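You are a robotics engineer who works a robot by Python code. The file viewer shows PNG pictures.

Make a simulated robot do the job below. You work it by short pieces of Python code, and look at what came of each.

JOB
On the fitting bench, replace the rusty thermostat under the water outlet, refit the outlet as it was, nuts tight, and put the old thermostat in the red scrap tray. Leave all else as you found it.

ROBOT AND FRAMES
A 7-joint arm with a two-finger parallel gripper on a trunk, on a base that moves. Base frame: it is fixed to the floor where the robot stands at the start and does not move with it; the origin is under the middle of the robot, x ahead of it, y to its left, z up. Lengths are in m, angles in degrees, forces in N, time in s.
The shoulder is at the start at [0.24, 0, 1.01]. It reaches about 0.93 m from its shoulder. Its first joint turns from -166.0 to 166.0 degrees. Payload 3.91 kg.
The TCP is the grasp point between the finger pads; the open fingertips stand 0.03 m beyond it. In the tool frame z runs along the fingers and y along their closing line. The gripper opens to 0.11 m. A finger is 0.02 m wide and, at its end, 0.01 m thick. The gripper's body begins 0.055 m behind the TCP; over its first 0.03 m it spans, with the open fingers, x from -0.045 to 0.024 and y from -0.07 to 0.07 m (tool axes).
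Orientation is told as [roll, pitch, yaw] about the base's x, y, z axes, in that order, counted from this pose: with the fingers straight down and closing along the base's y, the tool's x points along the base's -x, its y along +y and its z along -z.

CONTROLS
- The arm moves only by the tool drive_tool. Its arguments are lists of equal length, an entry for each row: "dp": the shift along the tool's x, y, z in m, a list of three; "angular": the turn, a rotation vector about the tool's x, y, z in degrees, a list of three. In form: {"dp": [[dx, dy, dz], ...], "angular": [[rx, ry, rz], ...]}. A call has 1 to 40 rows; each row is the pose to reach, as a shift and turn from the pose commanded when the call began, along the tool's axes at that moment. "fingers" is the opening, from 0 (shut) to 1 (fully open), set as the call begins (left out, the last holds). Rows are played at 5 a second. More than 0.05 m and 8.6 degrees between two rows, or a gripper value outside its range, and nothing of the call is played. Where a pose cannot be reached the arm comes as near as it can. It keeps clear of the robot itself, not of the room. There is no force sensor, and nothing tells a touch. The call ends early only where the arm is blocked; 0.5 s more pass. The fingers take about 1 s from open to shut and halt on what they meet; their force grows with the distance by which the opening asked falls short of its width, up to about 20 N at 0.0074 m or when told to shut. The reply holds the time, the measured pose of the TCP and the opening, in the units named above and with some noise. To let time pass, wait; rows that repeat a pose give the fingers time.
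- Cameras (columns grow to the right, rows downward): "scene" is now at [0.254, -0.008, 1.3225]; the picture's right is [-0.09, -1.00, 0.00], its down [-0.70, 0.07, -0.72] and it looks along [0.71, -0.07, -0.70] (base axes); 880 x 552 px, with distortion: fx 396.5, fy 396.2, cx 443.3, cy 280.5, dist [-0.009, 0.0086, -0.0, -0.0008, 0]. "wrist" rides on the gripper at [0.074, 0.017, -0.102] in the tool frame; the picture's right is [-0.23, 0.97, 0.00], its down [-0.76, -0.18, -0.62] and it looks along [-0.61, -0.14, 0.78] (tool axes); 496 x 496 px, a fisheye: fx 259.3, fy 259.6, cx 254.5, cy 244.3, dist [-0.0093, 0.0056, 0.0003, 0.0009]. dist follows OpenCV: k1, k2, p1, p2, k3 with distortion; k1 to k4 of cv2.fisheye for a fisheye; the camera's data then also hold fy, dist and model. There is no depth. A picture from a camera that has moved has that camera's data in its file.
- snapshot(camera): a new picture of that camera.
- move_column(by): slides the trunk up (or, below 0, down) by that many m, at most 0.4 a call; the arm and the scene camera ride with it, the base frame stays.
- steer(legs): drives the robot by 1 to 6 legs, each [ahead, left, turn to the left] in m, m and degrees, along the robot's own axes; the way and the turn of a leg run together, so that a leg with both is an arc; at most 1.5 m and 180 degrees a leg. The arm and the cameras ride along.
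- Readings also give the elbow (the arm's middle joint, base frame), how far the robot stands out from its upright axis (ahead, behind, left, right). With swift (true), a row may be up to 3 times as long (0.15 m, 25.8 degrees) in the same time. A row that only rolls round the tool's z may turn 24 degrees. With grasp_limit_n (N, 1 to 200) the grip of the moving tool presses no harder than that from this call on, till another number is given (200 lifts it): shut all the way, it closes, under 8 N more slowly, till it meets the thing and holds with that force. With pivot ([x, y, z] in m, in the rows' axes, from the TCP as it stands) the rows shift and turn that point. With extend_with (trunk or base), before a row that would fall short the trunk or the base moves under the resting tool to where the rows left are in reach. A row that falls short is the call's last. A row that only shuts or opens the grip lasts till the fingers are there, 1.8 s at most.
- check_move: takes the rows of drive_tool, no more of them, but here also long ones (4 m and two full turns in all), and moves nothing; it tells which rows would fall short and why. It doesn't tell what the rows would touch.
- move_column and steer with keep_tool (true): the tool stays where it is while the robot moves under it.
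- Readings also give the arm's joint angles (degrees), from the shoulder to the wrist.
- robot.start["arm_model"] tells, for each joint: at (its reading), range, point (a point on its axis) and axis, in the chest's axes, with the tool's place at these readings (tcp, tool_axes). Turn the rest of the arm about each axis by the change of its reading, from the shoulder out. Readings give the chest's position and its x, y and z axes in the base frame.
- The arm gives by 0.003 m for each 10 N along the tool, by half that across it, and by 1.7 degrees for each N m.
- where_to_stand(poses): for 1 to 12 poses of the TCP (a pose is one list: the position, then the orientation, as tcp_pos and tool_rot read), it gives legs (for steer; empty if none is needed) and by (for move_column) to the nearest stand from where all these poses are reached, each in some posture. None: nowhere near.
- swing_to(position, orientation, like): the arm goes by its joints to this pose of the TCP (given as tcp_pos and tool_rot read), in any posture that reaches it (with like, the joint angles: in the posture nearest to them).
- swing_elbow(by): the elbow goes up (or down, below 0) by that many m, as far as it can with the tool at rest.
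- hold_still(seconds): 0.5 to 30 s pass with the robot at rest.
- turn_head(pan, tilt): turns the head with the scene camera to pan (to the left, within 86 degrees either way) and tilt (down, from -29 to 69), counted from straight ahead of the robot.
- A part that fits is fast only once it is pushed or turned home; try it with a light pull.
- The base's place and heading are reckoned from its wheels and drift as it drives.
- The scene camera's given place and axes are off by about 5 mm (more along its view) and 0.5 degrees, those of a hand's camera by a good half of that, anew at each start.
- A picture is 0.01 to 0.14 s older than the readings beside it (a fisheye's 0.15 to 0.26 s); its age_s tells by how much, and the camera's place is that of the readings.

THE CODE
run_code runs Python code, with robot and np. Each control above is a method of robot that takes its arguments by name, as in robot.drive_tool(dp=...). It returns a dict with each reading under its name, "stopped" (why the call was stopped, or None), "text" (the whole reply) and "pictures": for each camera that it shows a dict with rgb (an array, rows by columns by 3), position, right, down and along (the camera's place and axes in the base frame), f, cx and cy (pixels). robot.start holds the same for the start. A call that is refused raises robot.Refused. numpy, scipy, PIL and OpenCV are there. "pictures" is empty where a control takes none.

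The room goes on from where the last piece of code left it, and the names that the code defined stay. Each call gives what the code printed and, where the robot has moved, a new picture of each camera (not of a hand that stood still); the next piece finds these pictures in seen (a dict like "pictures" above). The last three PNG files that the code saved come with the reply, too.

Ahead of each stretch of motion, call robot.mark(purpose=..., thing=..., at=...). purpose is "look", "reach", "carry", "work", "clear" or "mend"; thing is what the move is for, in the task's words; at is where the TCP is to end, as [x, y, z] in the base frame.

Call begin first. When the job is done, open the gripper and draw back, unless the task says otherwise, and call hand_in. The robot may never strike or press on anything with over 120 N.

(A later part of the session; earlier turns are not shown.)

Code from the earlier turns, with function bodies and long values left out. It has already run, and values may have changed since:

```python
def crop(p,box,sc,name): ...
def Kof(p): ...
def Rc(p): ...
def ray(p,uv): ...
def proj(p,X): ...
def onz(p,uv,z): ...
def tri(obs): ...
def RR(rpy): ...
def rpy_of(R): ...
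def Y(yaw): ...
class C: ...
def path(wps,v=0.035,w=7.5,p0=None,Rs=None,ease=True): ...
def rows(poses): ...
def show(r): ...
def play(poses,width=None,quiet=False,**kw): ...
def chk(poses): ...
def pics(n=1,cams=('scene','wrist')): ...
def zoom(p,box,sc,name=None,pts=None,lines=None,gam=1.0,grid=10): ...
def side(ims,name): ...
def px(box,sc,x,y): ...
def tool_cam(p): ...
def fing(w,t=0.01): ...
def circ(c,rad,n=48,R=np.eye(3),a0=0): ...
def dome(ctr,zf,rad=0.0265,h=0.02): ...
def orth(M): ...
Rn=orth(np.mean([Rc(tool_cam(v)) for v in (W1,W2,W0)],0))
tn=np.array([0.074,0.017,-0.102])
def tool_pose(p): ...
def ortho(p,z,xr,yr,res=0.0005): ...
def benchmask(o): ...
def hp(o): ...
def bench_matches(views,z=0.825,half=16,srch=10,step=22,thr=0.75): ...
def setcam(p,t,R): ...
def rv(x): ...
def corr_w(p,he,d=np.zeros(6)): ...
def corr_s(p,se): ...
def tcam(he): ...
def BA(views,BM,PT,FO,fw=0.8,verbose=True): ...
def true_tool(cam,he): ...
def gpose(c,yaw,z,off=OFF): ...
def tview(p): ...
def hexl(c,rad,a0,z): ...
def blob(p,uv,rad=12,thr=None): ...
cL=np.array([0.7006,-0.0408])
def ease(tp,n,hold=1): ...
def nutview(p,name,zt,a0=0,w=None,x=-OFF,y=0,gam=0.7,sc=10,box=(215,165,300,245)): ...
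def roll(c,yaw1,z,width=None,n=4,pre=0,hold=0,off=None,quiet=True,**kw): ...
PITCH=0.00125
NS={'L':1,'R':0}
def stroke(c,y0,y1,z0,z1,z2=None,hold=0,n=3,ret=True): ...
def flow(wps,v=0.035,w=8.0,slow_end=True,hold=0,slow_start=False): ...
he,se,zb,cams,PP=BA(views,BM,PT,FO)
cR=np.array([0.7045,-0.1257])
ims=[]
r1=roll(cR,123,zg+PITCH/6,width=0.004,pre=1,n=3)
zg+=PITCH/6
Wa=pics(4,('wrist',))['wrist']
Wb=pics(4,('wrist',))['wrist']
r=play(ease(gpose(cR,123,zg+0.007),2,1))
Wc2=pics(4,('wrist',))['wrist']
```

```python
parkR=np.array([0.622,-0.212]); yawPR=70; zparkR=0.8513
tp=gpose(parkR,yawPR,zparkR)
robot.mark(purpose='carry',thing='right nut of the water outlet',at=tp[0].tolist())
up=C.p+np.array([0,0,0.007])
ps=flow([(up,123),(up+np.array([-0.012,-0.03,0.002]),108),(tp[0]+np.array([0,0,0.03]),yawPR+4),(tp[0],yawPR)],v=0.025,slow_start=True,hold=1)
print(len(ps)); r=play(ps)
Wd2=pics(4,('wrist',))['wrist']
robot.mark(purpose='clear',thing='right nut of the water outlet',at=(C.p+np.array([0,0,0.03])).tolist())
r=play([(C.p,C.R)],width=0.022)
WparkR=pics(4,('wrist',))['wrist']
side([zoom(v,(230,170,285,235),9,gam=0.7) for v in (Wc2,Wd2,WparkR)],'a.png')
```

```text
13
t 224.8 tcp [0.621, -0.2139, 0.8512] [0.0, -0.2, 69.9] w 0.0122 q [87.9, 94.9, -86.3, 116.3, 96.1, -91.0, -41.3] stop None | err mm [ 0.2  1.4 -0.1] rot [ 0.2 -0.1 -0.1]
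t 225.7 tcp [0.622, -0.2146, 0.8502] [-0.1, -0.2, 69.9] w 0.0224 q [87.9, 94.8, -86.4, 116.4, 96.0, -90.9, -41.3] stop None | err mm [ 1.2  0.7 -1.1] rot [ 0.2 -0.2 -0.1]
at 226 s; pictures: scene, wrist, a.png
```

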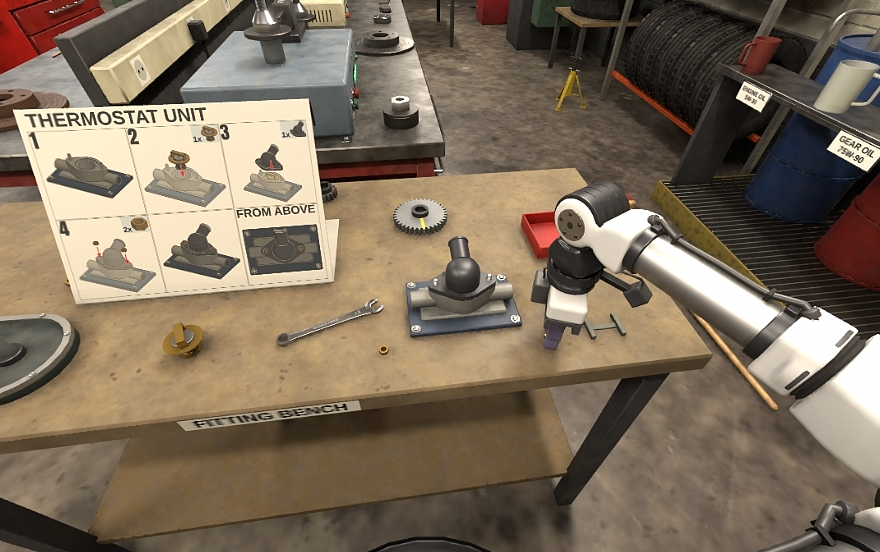

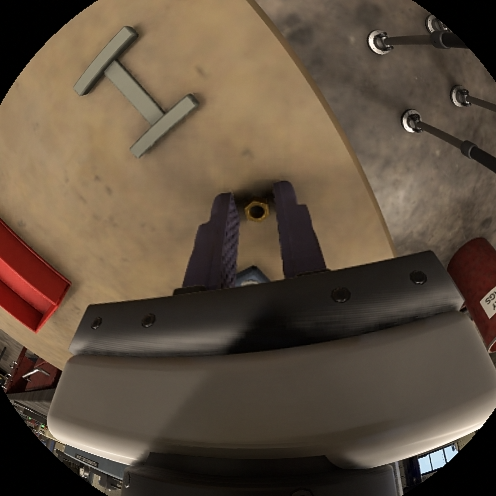

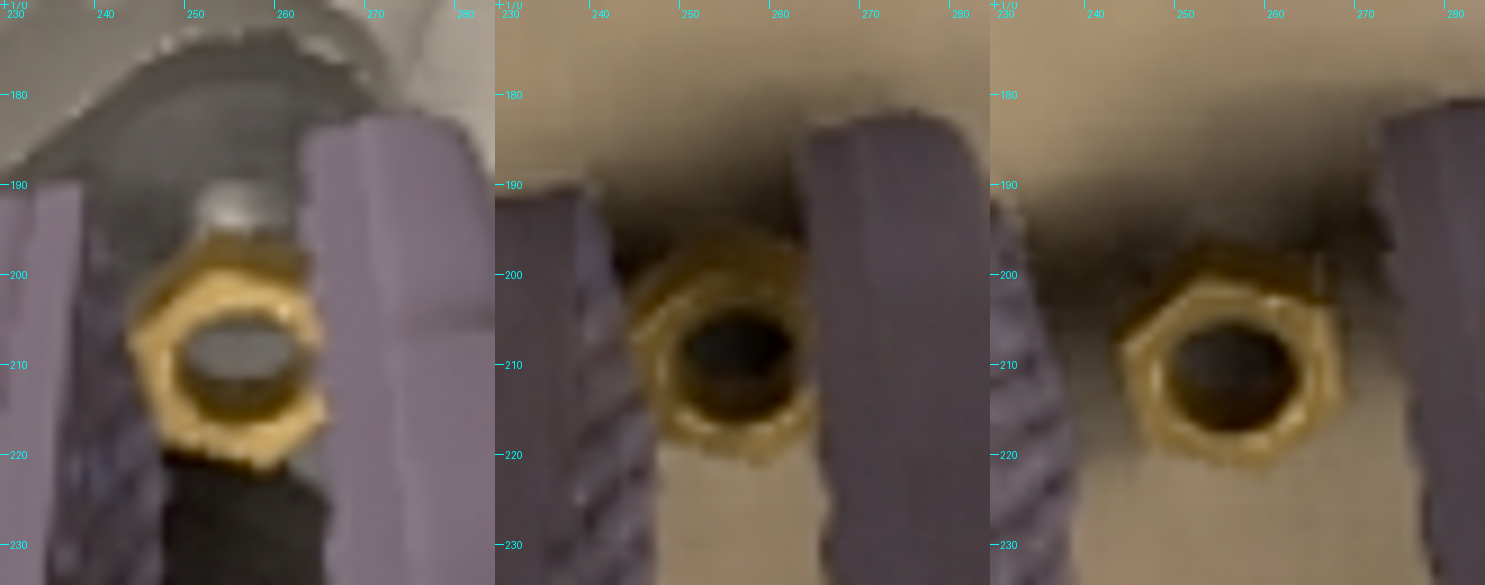

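```python
cO=(cL+cR)/2; yawO=1.9; zO=0.9195
robot.mark(purpose='reach',thing='water outlet',at=[cO[0],cO[1],zO])
ps=flow([(C.p+np.array([0,0,0.03]),yawPR-3),((0.645,-0.17,0.955),40),((0.69,-0.095,0.975),8),((cO[0],cO[1],0.955),yawO)],v=0.04,w=8.4,hold=1,slow_start=True)
print(len(ps)); r=play(ps,width=0.066)
V8=pics(6); W8=V8['wrist']
def cmdcam(p):
    R=p['R']; return setcam(p,p['tcp']+R@(tn+he[:3])+np.array([0,0,-0.0012]),R@rv(he[3:])@Rn)
zfl=0.8765
c8=cmdcam(W8)
zoom(c8,(170,130,350,290),6,'a.png',gam=0.6,lines=dome(cO,zfl)+[circ((c[0],c[1],0.885),0.003) for c in(cL,cR)])
```

```text
13
t 228.8 tcp [0.7021, -0.0829, 0.9534] [-0.1, 0.3, 2.0] w 0.0659 q [65.8, 109.6, -82.5, 105.2, 110.9, -92.1, 39.0] stop None | err mm [-0.5  0.3 -1.6] rot [-0.1  0.3  0.1]
at 229 s; pictures: scene, wrist, a.png
```

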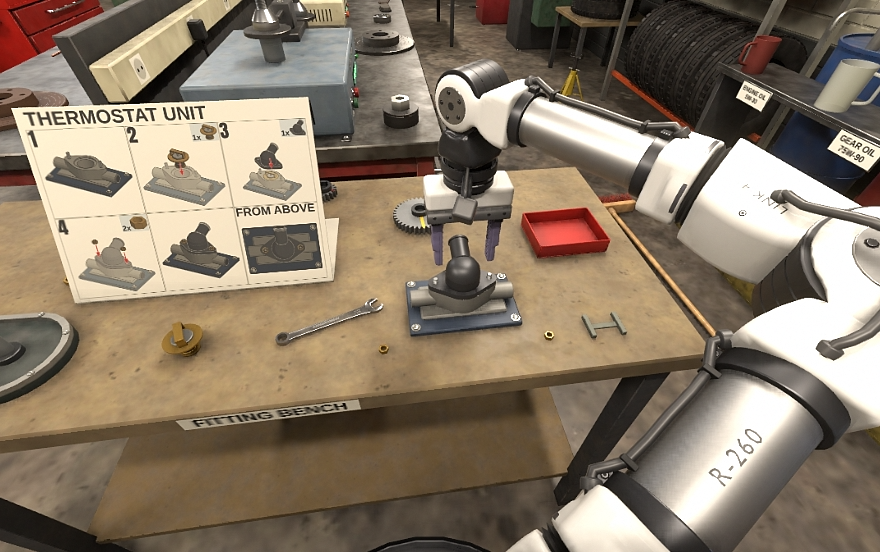

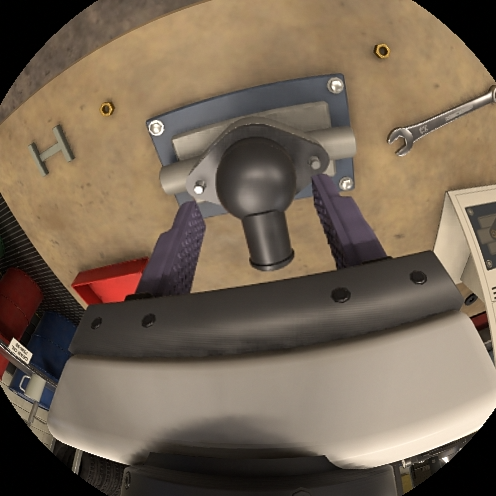

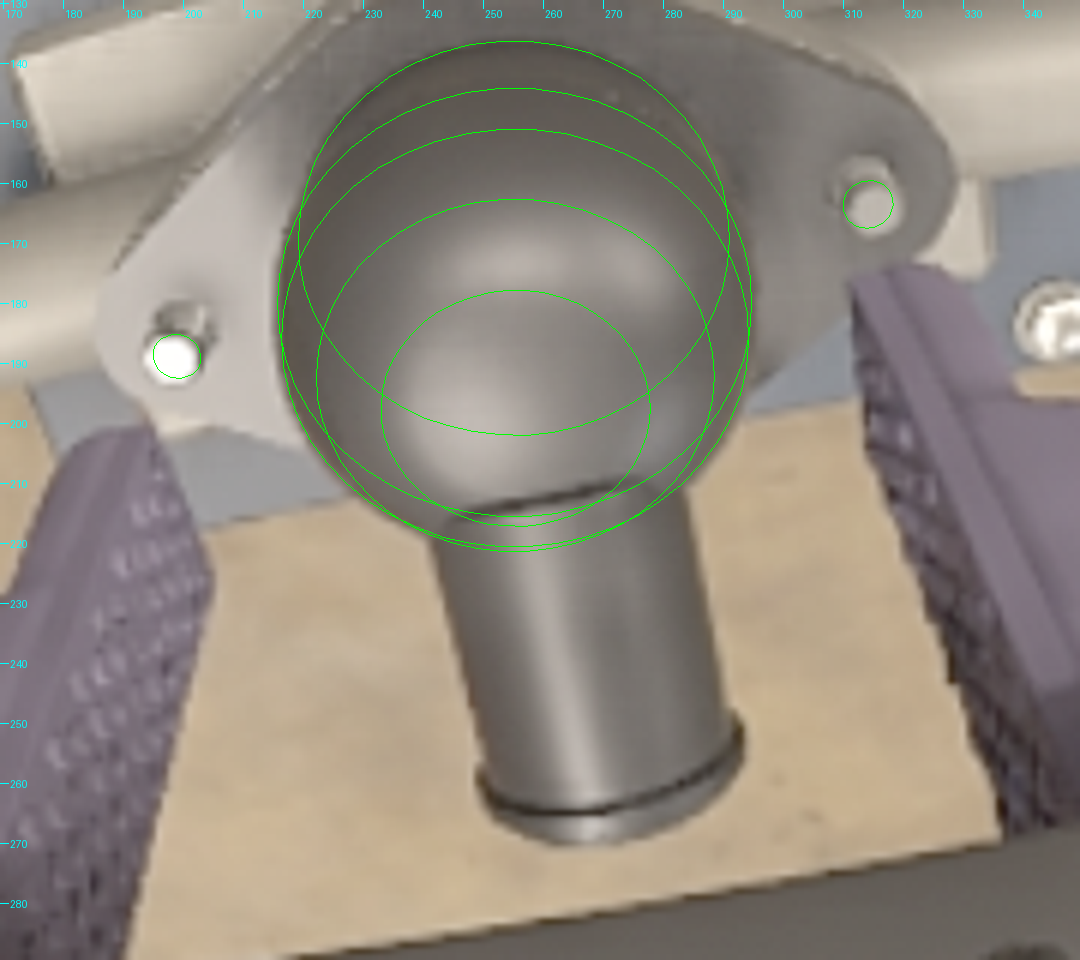

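```python
r=play(ease((np.array([cO[0],cO[1],zO]),Y(yawO)),4,0))
r=play([(C.p,C.R)],width=0.0)
Wg=pics(6,('wrist',))['wrist']
robot.mark(purpose='carry',thing='water outlet',at=[cO[0],cO[1],zO+0.04])
ps=[(np.array([cO[0],cO[1],zO+dz]),Y(yawO)) for dz in(0.002,0.006,0.012,0.02,0.03,0.038,0.04)]
r=play(ps)
V9=pics(6); W9=V9['wrist']
side([zoom(v,(160,110,360,300),4,gam=0.6) for v in (Wg,W9)],'a.png')
zoom(V9['scene'],(400,220,530,340),9,'b.png')
```

```text
t 229.8 tcp [0.7028, -0.0839, 0.9183] [-0.1, 0.3, 2.0] w 0.0659 q [65.9, 107.5, -85.8, 107.2, 108.0, -89.0, 39.7] stop None | err mm [ 0.2 -0.6 -1.2] rot [-0.1  0.3  0.1]
t 231.7 tcp [0.7025, -0.0834, 0.9184] [0.0, -0.2, 2.1] w 0.0543 q [66.0, 107.5, -85.6, 107.5, 107.9, -88.8, 39.9] stop None | err mm [-0.  -0.1 -1.1] rot [ 0.  -0.2  0.2]
t 233.6 tcp [0.7039, -0.0823, 0.9576] [0.0, -0.1, 2.0] w 0.0543 q [65.9, 109.7, -82.3, 105.2, 110.9, -91.9, 39.0] stop None | err mm [ 1.3  1.  -1.9] rot [ 0.  -0.1  0.1]
at 234 s; pictures: scene, wrist, a.png, b.png
```

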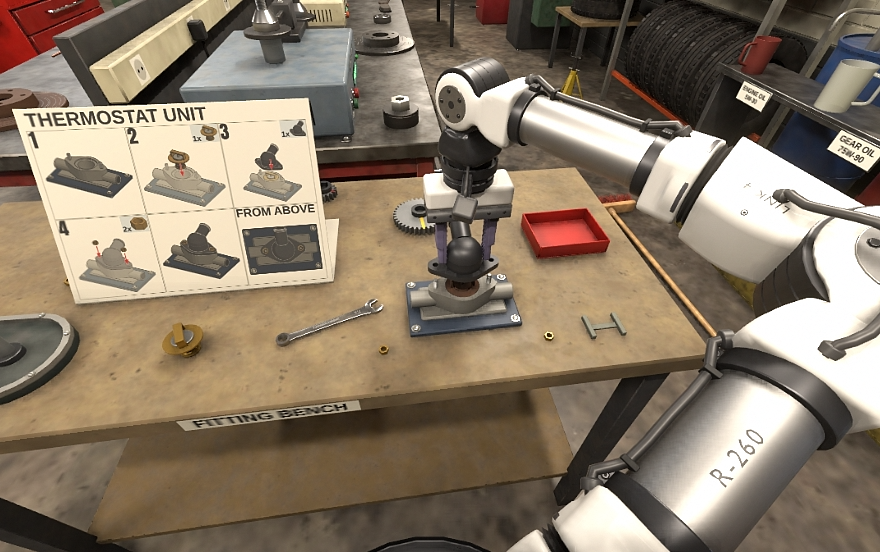

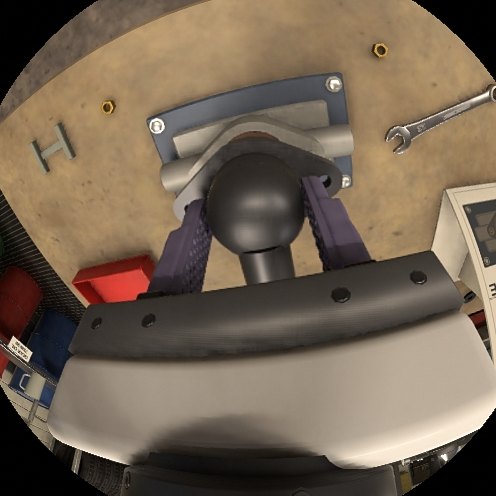

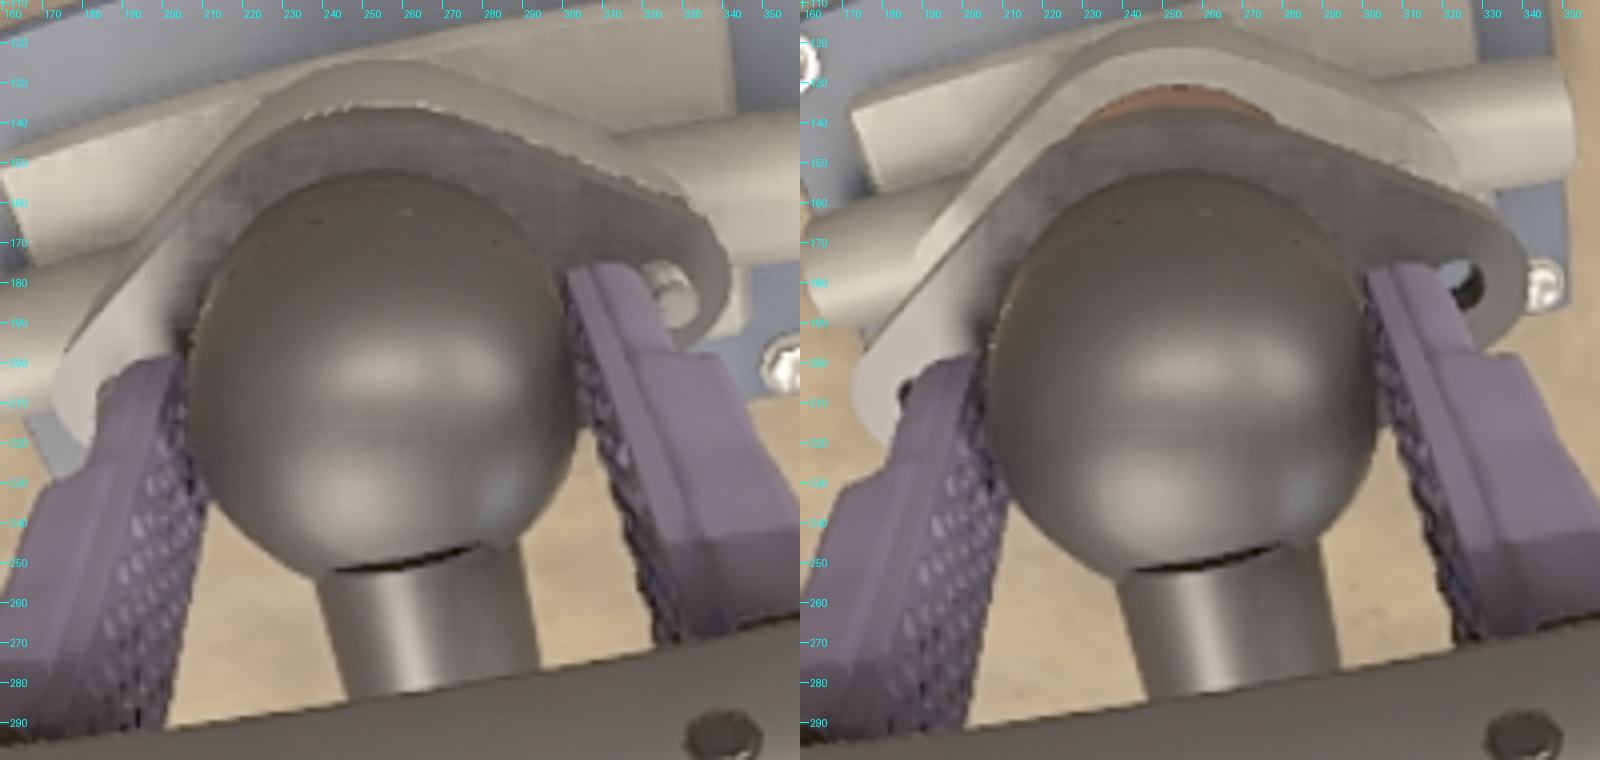

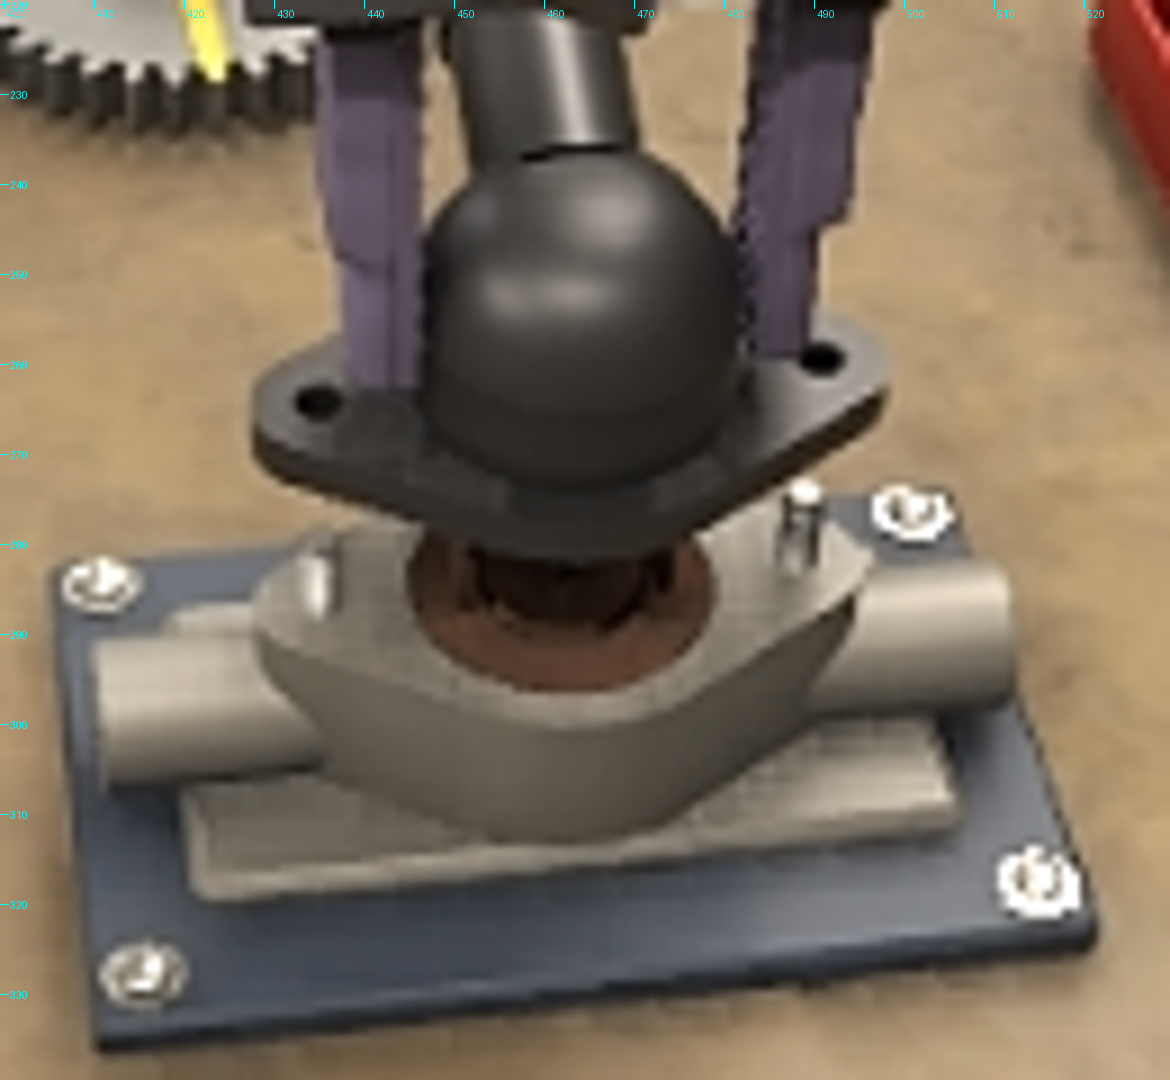

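```python
Sx=corr_s(V9['scene'],se)
for z in(0.867,0.8685,0.870): print(z,onz(Sx,px((400,220),9,562,592),z),onz(Sx,px((400,220),9,562,692),z),onz(Sx,px((400,220),9,562,729),z))
parkO=np.array([0.822,-0.088]); zparkO=0.8690
robot.mark(purpose='carry',thing='water outlet',at=[parkO[0],parkO[1],zparkO])
ps=flow([((0.76,-0.0855,0.958),yawO),((0.812,-0.0876,0.925),yawO),((parkO[0],parkO[1],0.89),yawO),((parkO[0],parkO[1],zparkO),yawO)],v=0.025,slow_start=True,hold=1)
print(len(ps)); r=play(ps)
V10=pics(6); W10=V10['wrist']
side([zoom(v,(160,110,360,300),4,gam=0.6) for v in (W9,W10)],'a.png')
zoom(V10['scene'],(400,190,530,320),9,'b.png',gam=0.7)
```

```text
0.867 [ 0.7011 -0.0832  0.867 ] [ 0.6771 -0.08    0.867 ] [ 0.6685 -0.0788  0.867 ]
0.8685 [ 0.6997 -0.0829  0.8685] [ 0.6757 -0.0797  0.8685] [ 0.6671 -0.0786  0.8685]
0.87 [ 0.6982 -0.0827  0.87  ] [ 0.6743 -0.0795  0.87  ] [ 0.6658 -0.0783  0.87  ]
12
t 236.1 tcp [0.8227, -0.0873, 0.8691] [0.0, -0.1, 2.0] w 0.0543 q [49.4, 101.1, -93.5, 81.4, 101.4, -88.2, 29.5] stop None | err mm [0.7 0.7 0.1] rot [ 0.  -0.1  0.1]
at 236 s; pictures: scene, wrist, a.png, b.png
```

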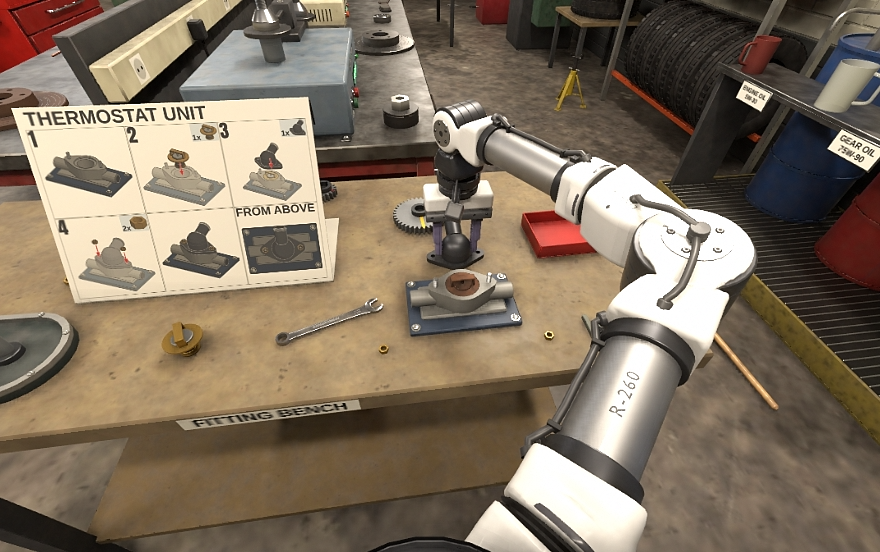

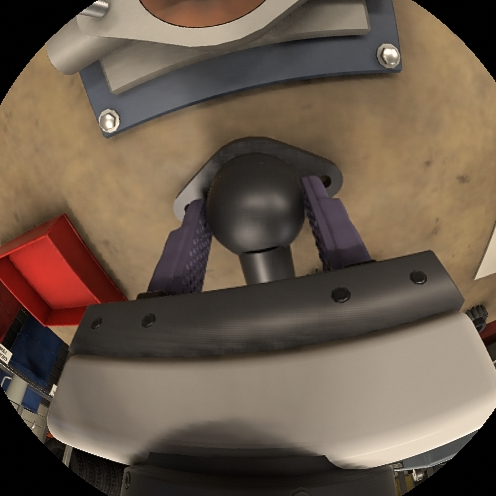

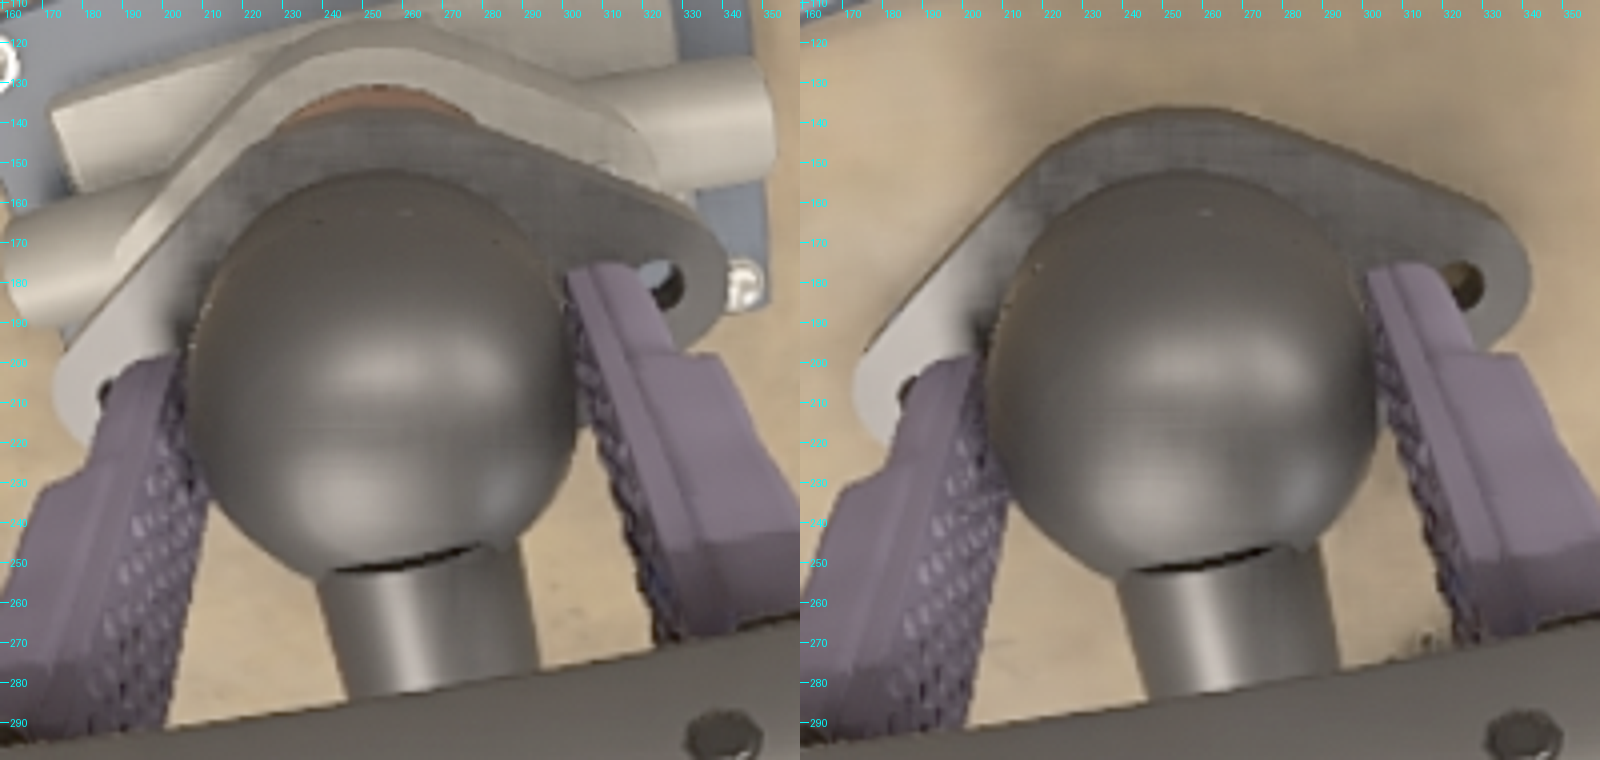

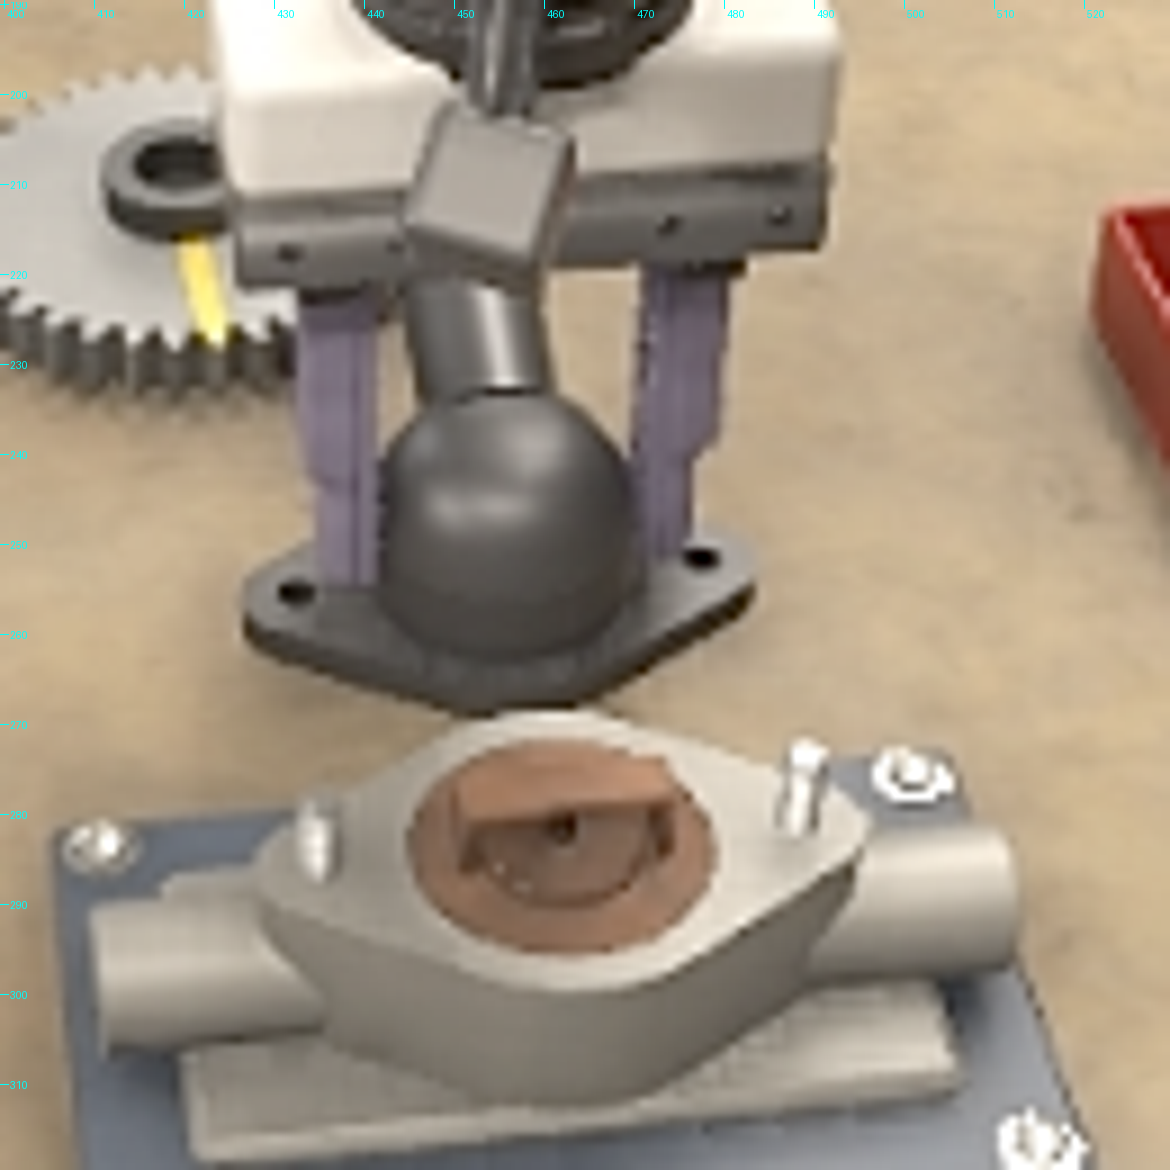

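```python
robot.mark(purpose='clear',thing='water outlet',at=[parkO[0],parkO[1],0.92])
r=play([(C.p,C.R)],width=0.066)
WparkO=pics(4,('wrist',))['wrist']
r=play(flow([((parkO[0],parkO[1],0.895),yawO),((parkO[0]-0.012,parkO[1],0.93),yawO)],v=0.025,slow_start=True,slow_end=False),quiet=True)
robot.mark(purpose='reach',thing='rusty thermostat',at=[cO[0],cO[1],0.935])
r=play(flow([((0.76,-0.0855,0.945),yawO),((cO[0],cO[1],0.935),yawO)],v=0.035,hold=1),width=0.050)
V11=pics(8); W11=V11['wrist']
side([zoom(v,(160,110,360,300),4,gam=0.6) for v in (W10,WparkO)],'a.png')
c11=cmdcam(W11)
zoom(c11,(180,110,335,240),8,'b.png',gam=0.7,lines=[circ((cO[0],cO[1],0.8685),0.027)]+[circ((c[0],c[1],0.885),0.003) for c in(cL,cR)])
zoom(V11['scene'],(400,220,530,320),9,'c.png',gam=0.7)
```

```text
t 236.9 tcp [0.8227, -0.0873, 0.8691] [-0.2, -0.2, 1.9] w 0.0665 q [49.4, 101.1, -93.5, 81.4, 101.4, -88.2, 29.5] stop None | err mm [0.7 0.7 0.1] rot [-0.2 -0.2 -0. ]
t 239.6 tcp [0.7027, -0.0829, 0.9338] [-0.2, -0.3, 2.1] w 0.0503 q [66.1, 108.6, -84.1, 106.6, 109.2, -90.0, 39.4] stop None | err mm [ 0.1  0.3 -1.2] rot [-0.2 -0.3  0.2]
at 240 s; pictures: scene, wrist, a.png, b.png, c.png
```

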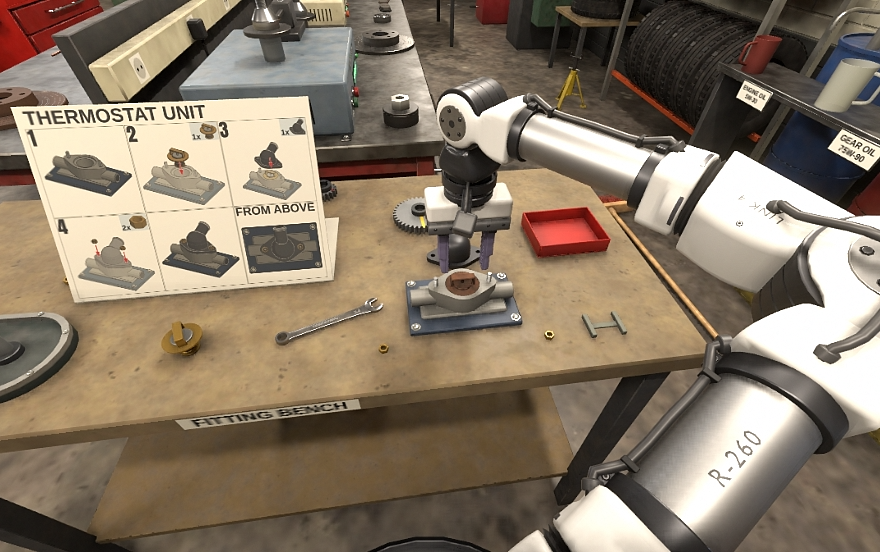

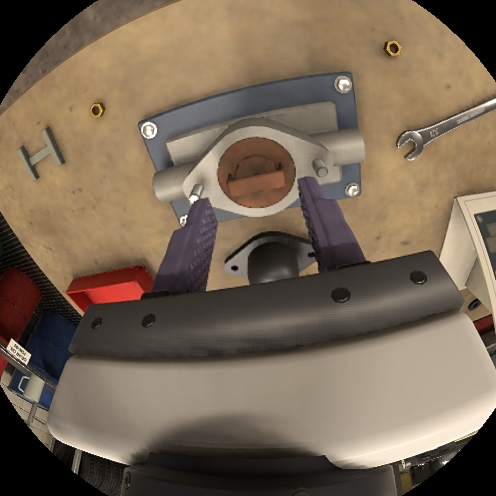

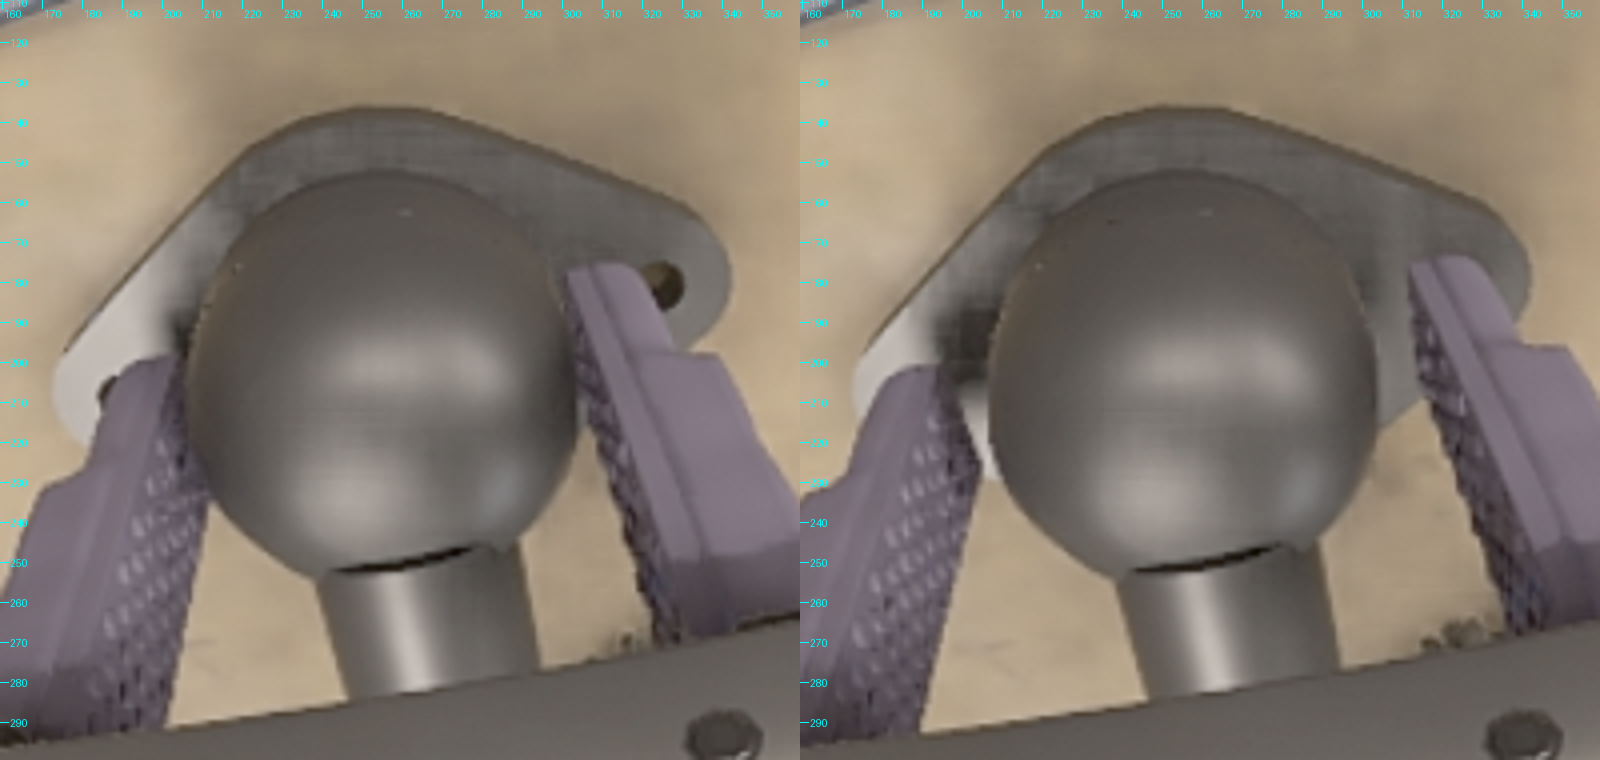

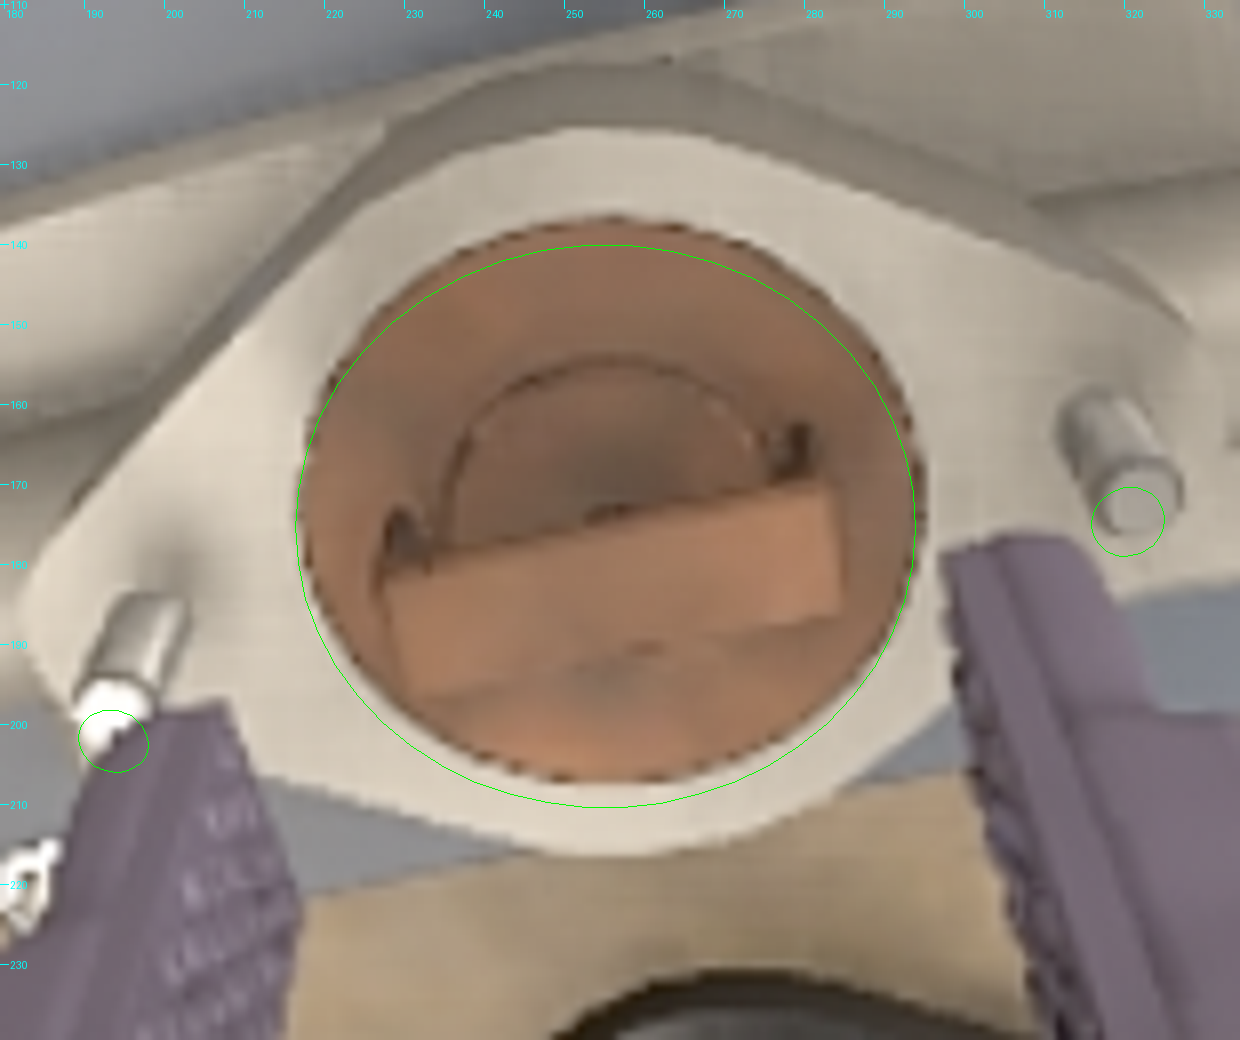

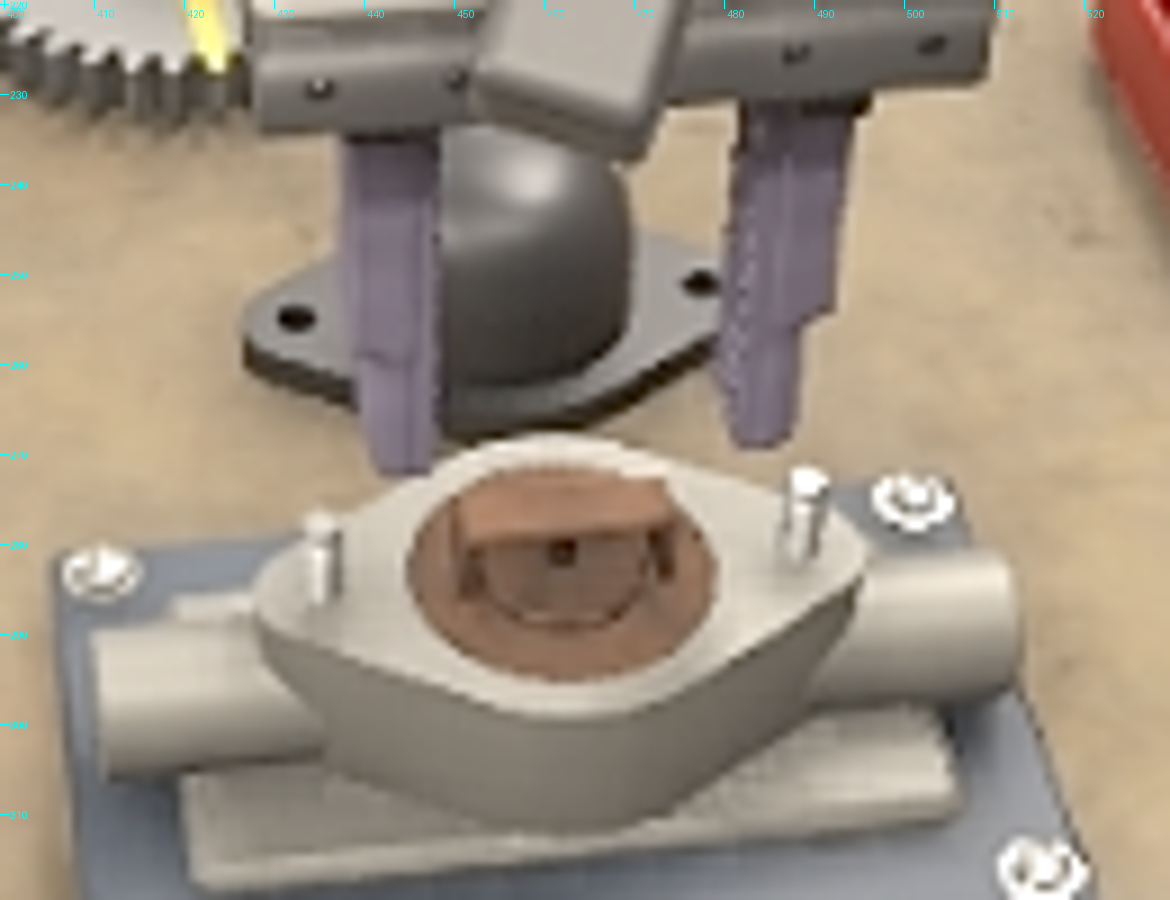

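```python
zT=0.9038
robot.mark(purpose='reach',thing='rusty thermostat',at=[cO[0],cO[1],zT])
r=play(ease((np.array([cO[0],cO[1],zT]),Y(yawO)),4,1),width=0.046)
Wt0=pics(6,('wrist',))['wrist']
r=play([(C.p,C.R)],width=0.0)
Vt=pics(8); Wt1=Vt['wrist']
robot.mark(purpose='carry',thing='rusty thermostat',at=[cO[0],cO[1],zT+0.055])
ps=[(np.array([cO[0],cO[1],zT+dz]),Y(yawO)) for dz in(0.002,0.006,0.014,0.026,0.04,0.051,0.055)]
r=play(ps)
V12=pics(8); W12=V12['wrist']
side([zoom(v,(180,130,335,260),5,gam=0.7) for v in (Wt1,W12)],'a.png')
zoom(V12['scene'],(400,220,530,320),9,'c.png',gam=0.7)
```

```text
t 240.9 tcp [0.7024, -0.0831, 0.904] [-0.2, 0.3, 2.1] w 0.0463 q [65.8, 106.7, -87.1, 107.8, 106.9, -87.8, 40.1] stop None | err mm [-0.1  0.2  0.2] rot [-0.2  0.3  0.2]
t 242.1 tcp [0.7024, -0.0829, 0.904] [-0.2, 0.2, 2.1] w 0.0374 q [65.8, 106.7, -87.1, 107.8, 106.8, -87.8, 40.1] stop None | err mm [-0.1  0.4  0.2] rot [-0.2  0.2  0.2]
t 243.9 tcp [0.7018, -0.0827, 0.9577] [-0.1, 0.2, 2.1] w 0.0374 q [65.9, 109.9, -82.1, 105.1, 111.4, -92.3, 38.9] stop None | err mm [-0.8  0.6 -1.1] rot [-0.1  0.2  0.2]
at 244 s; pictures: scene, wrist, a.png, c.png
```

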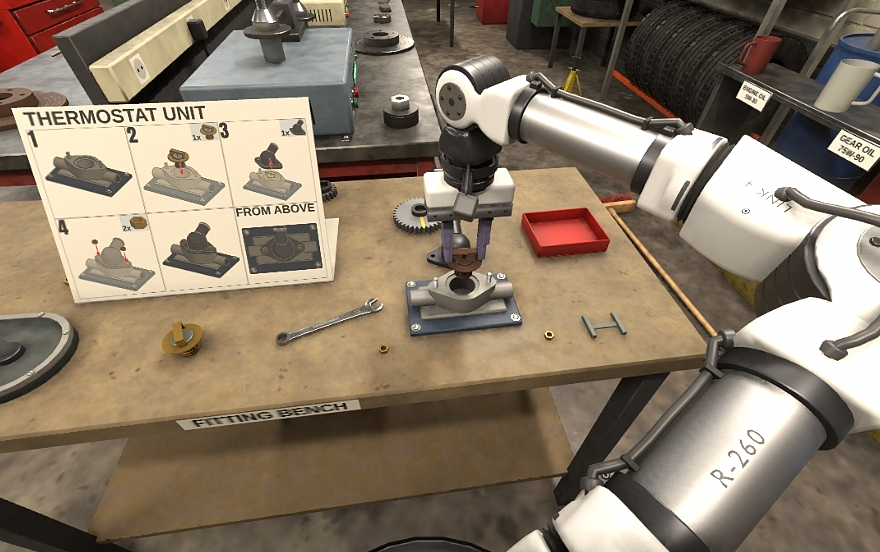

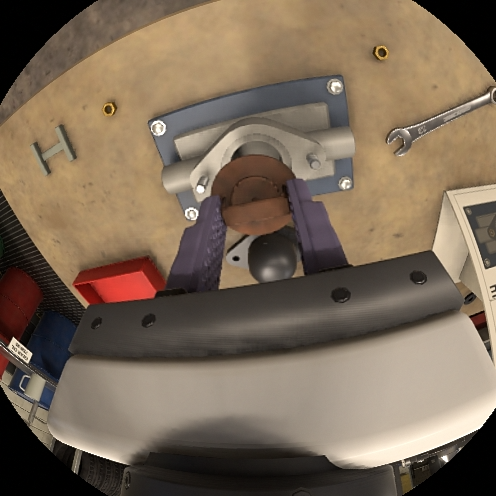

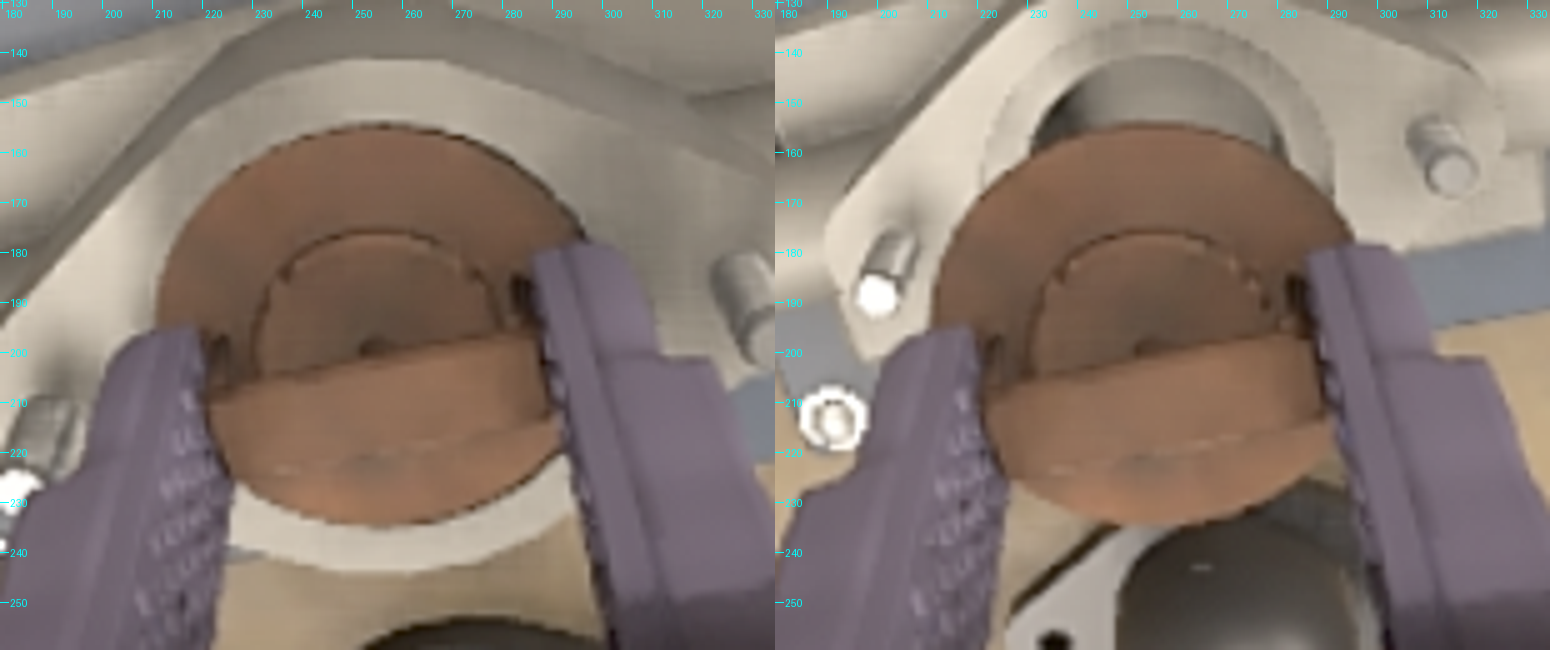

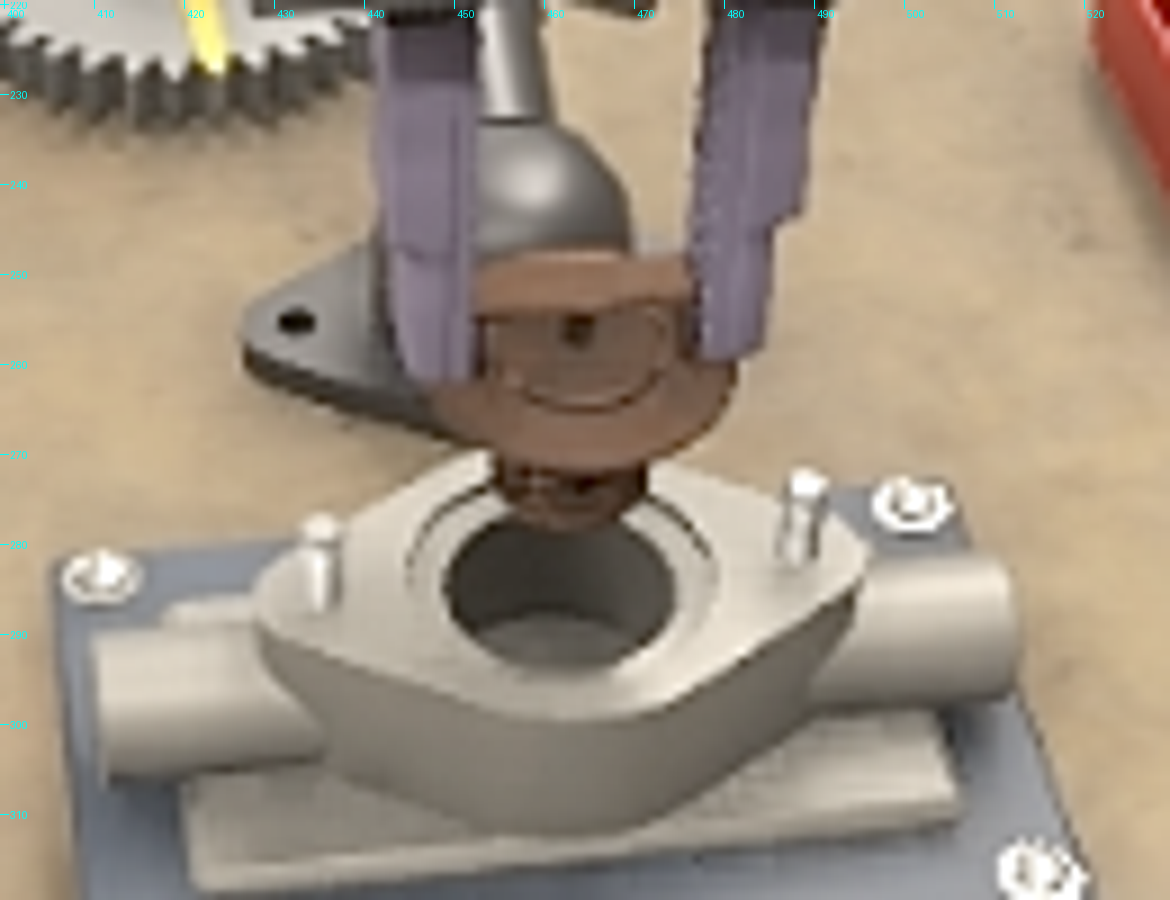

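```python
Sx=corr_s(V12['scene'],se); W12c=corr_w(W12,he)
zoom(Sx,(510,195,620,270),10,'a.png')
zoom(Sx,(150,310,215,370),14,'b.png',gam=0.8)
zoom(cams['W0'],(265,228,312,275),16,'c.png',gam=0.8)
```

```text
at 244 s; pictures: a.png, b.png, c.png
```

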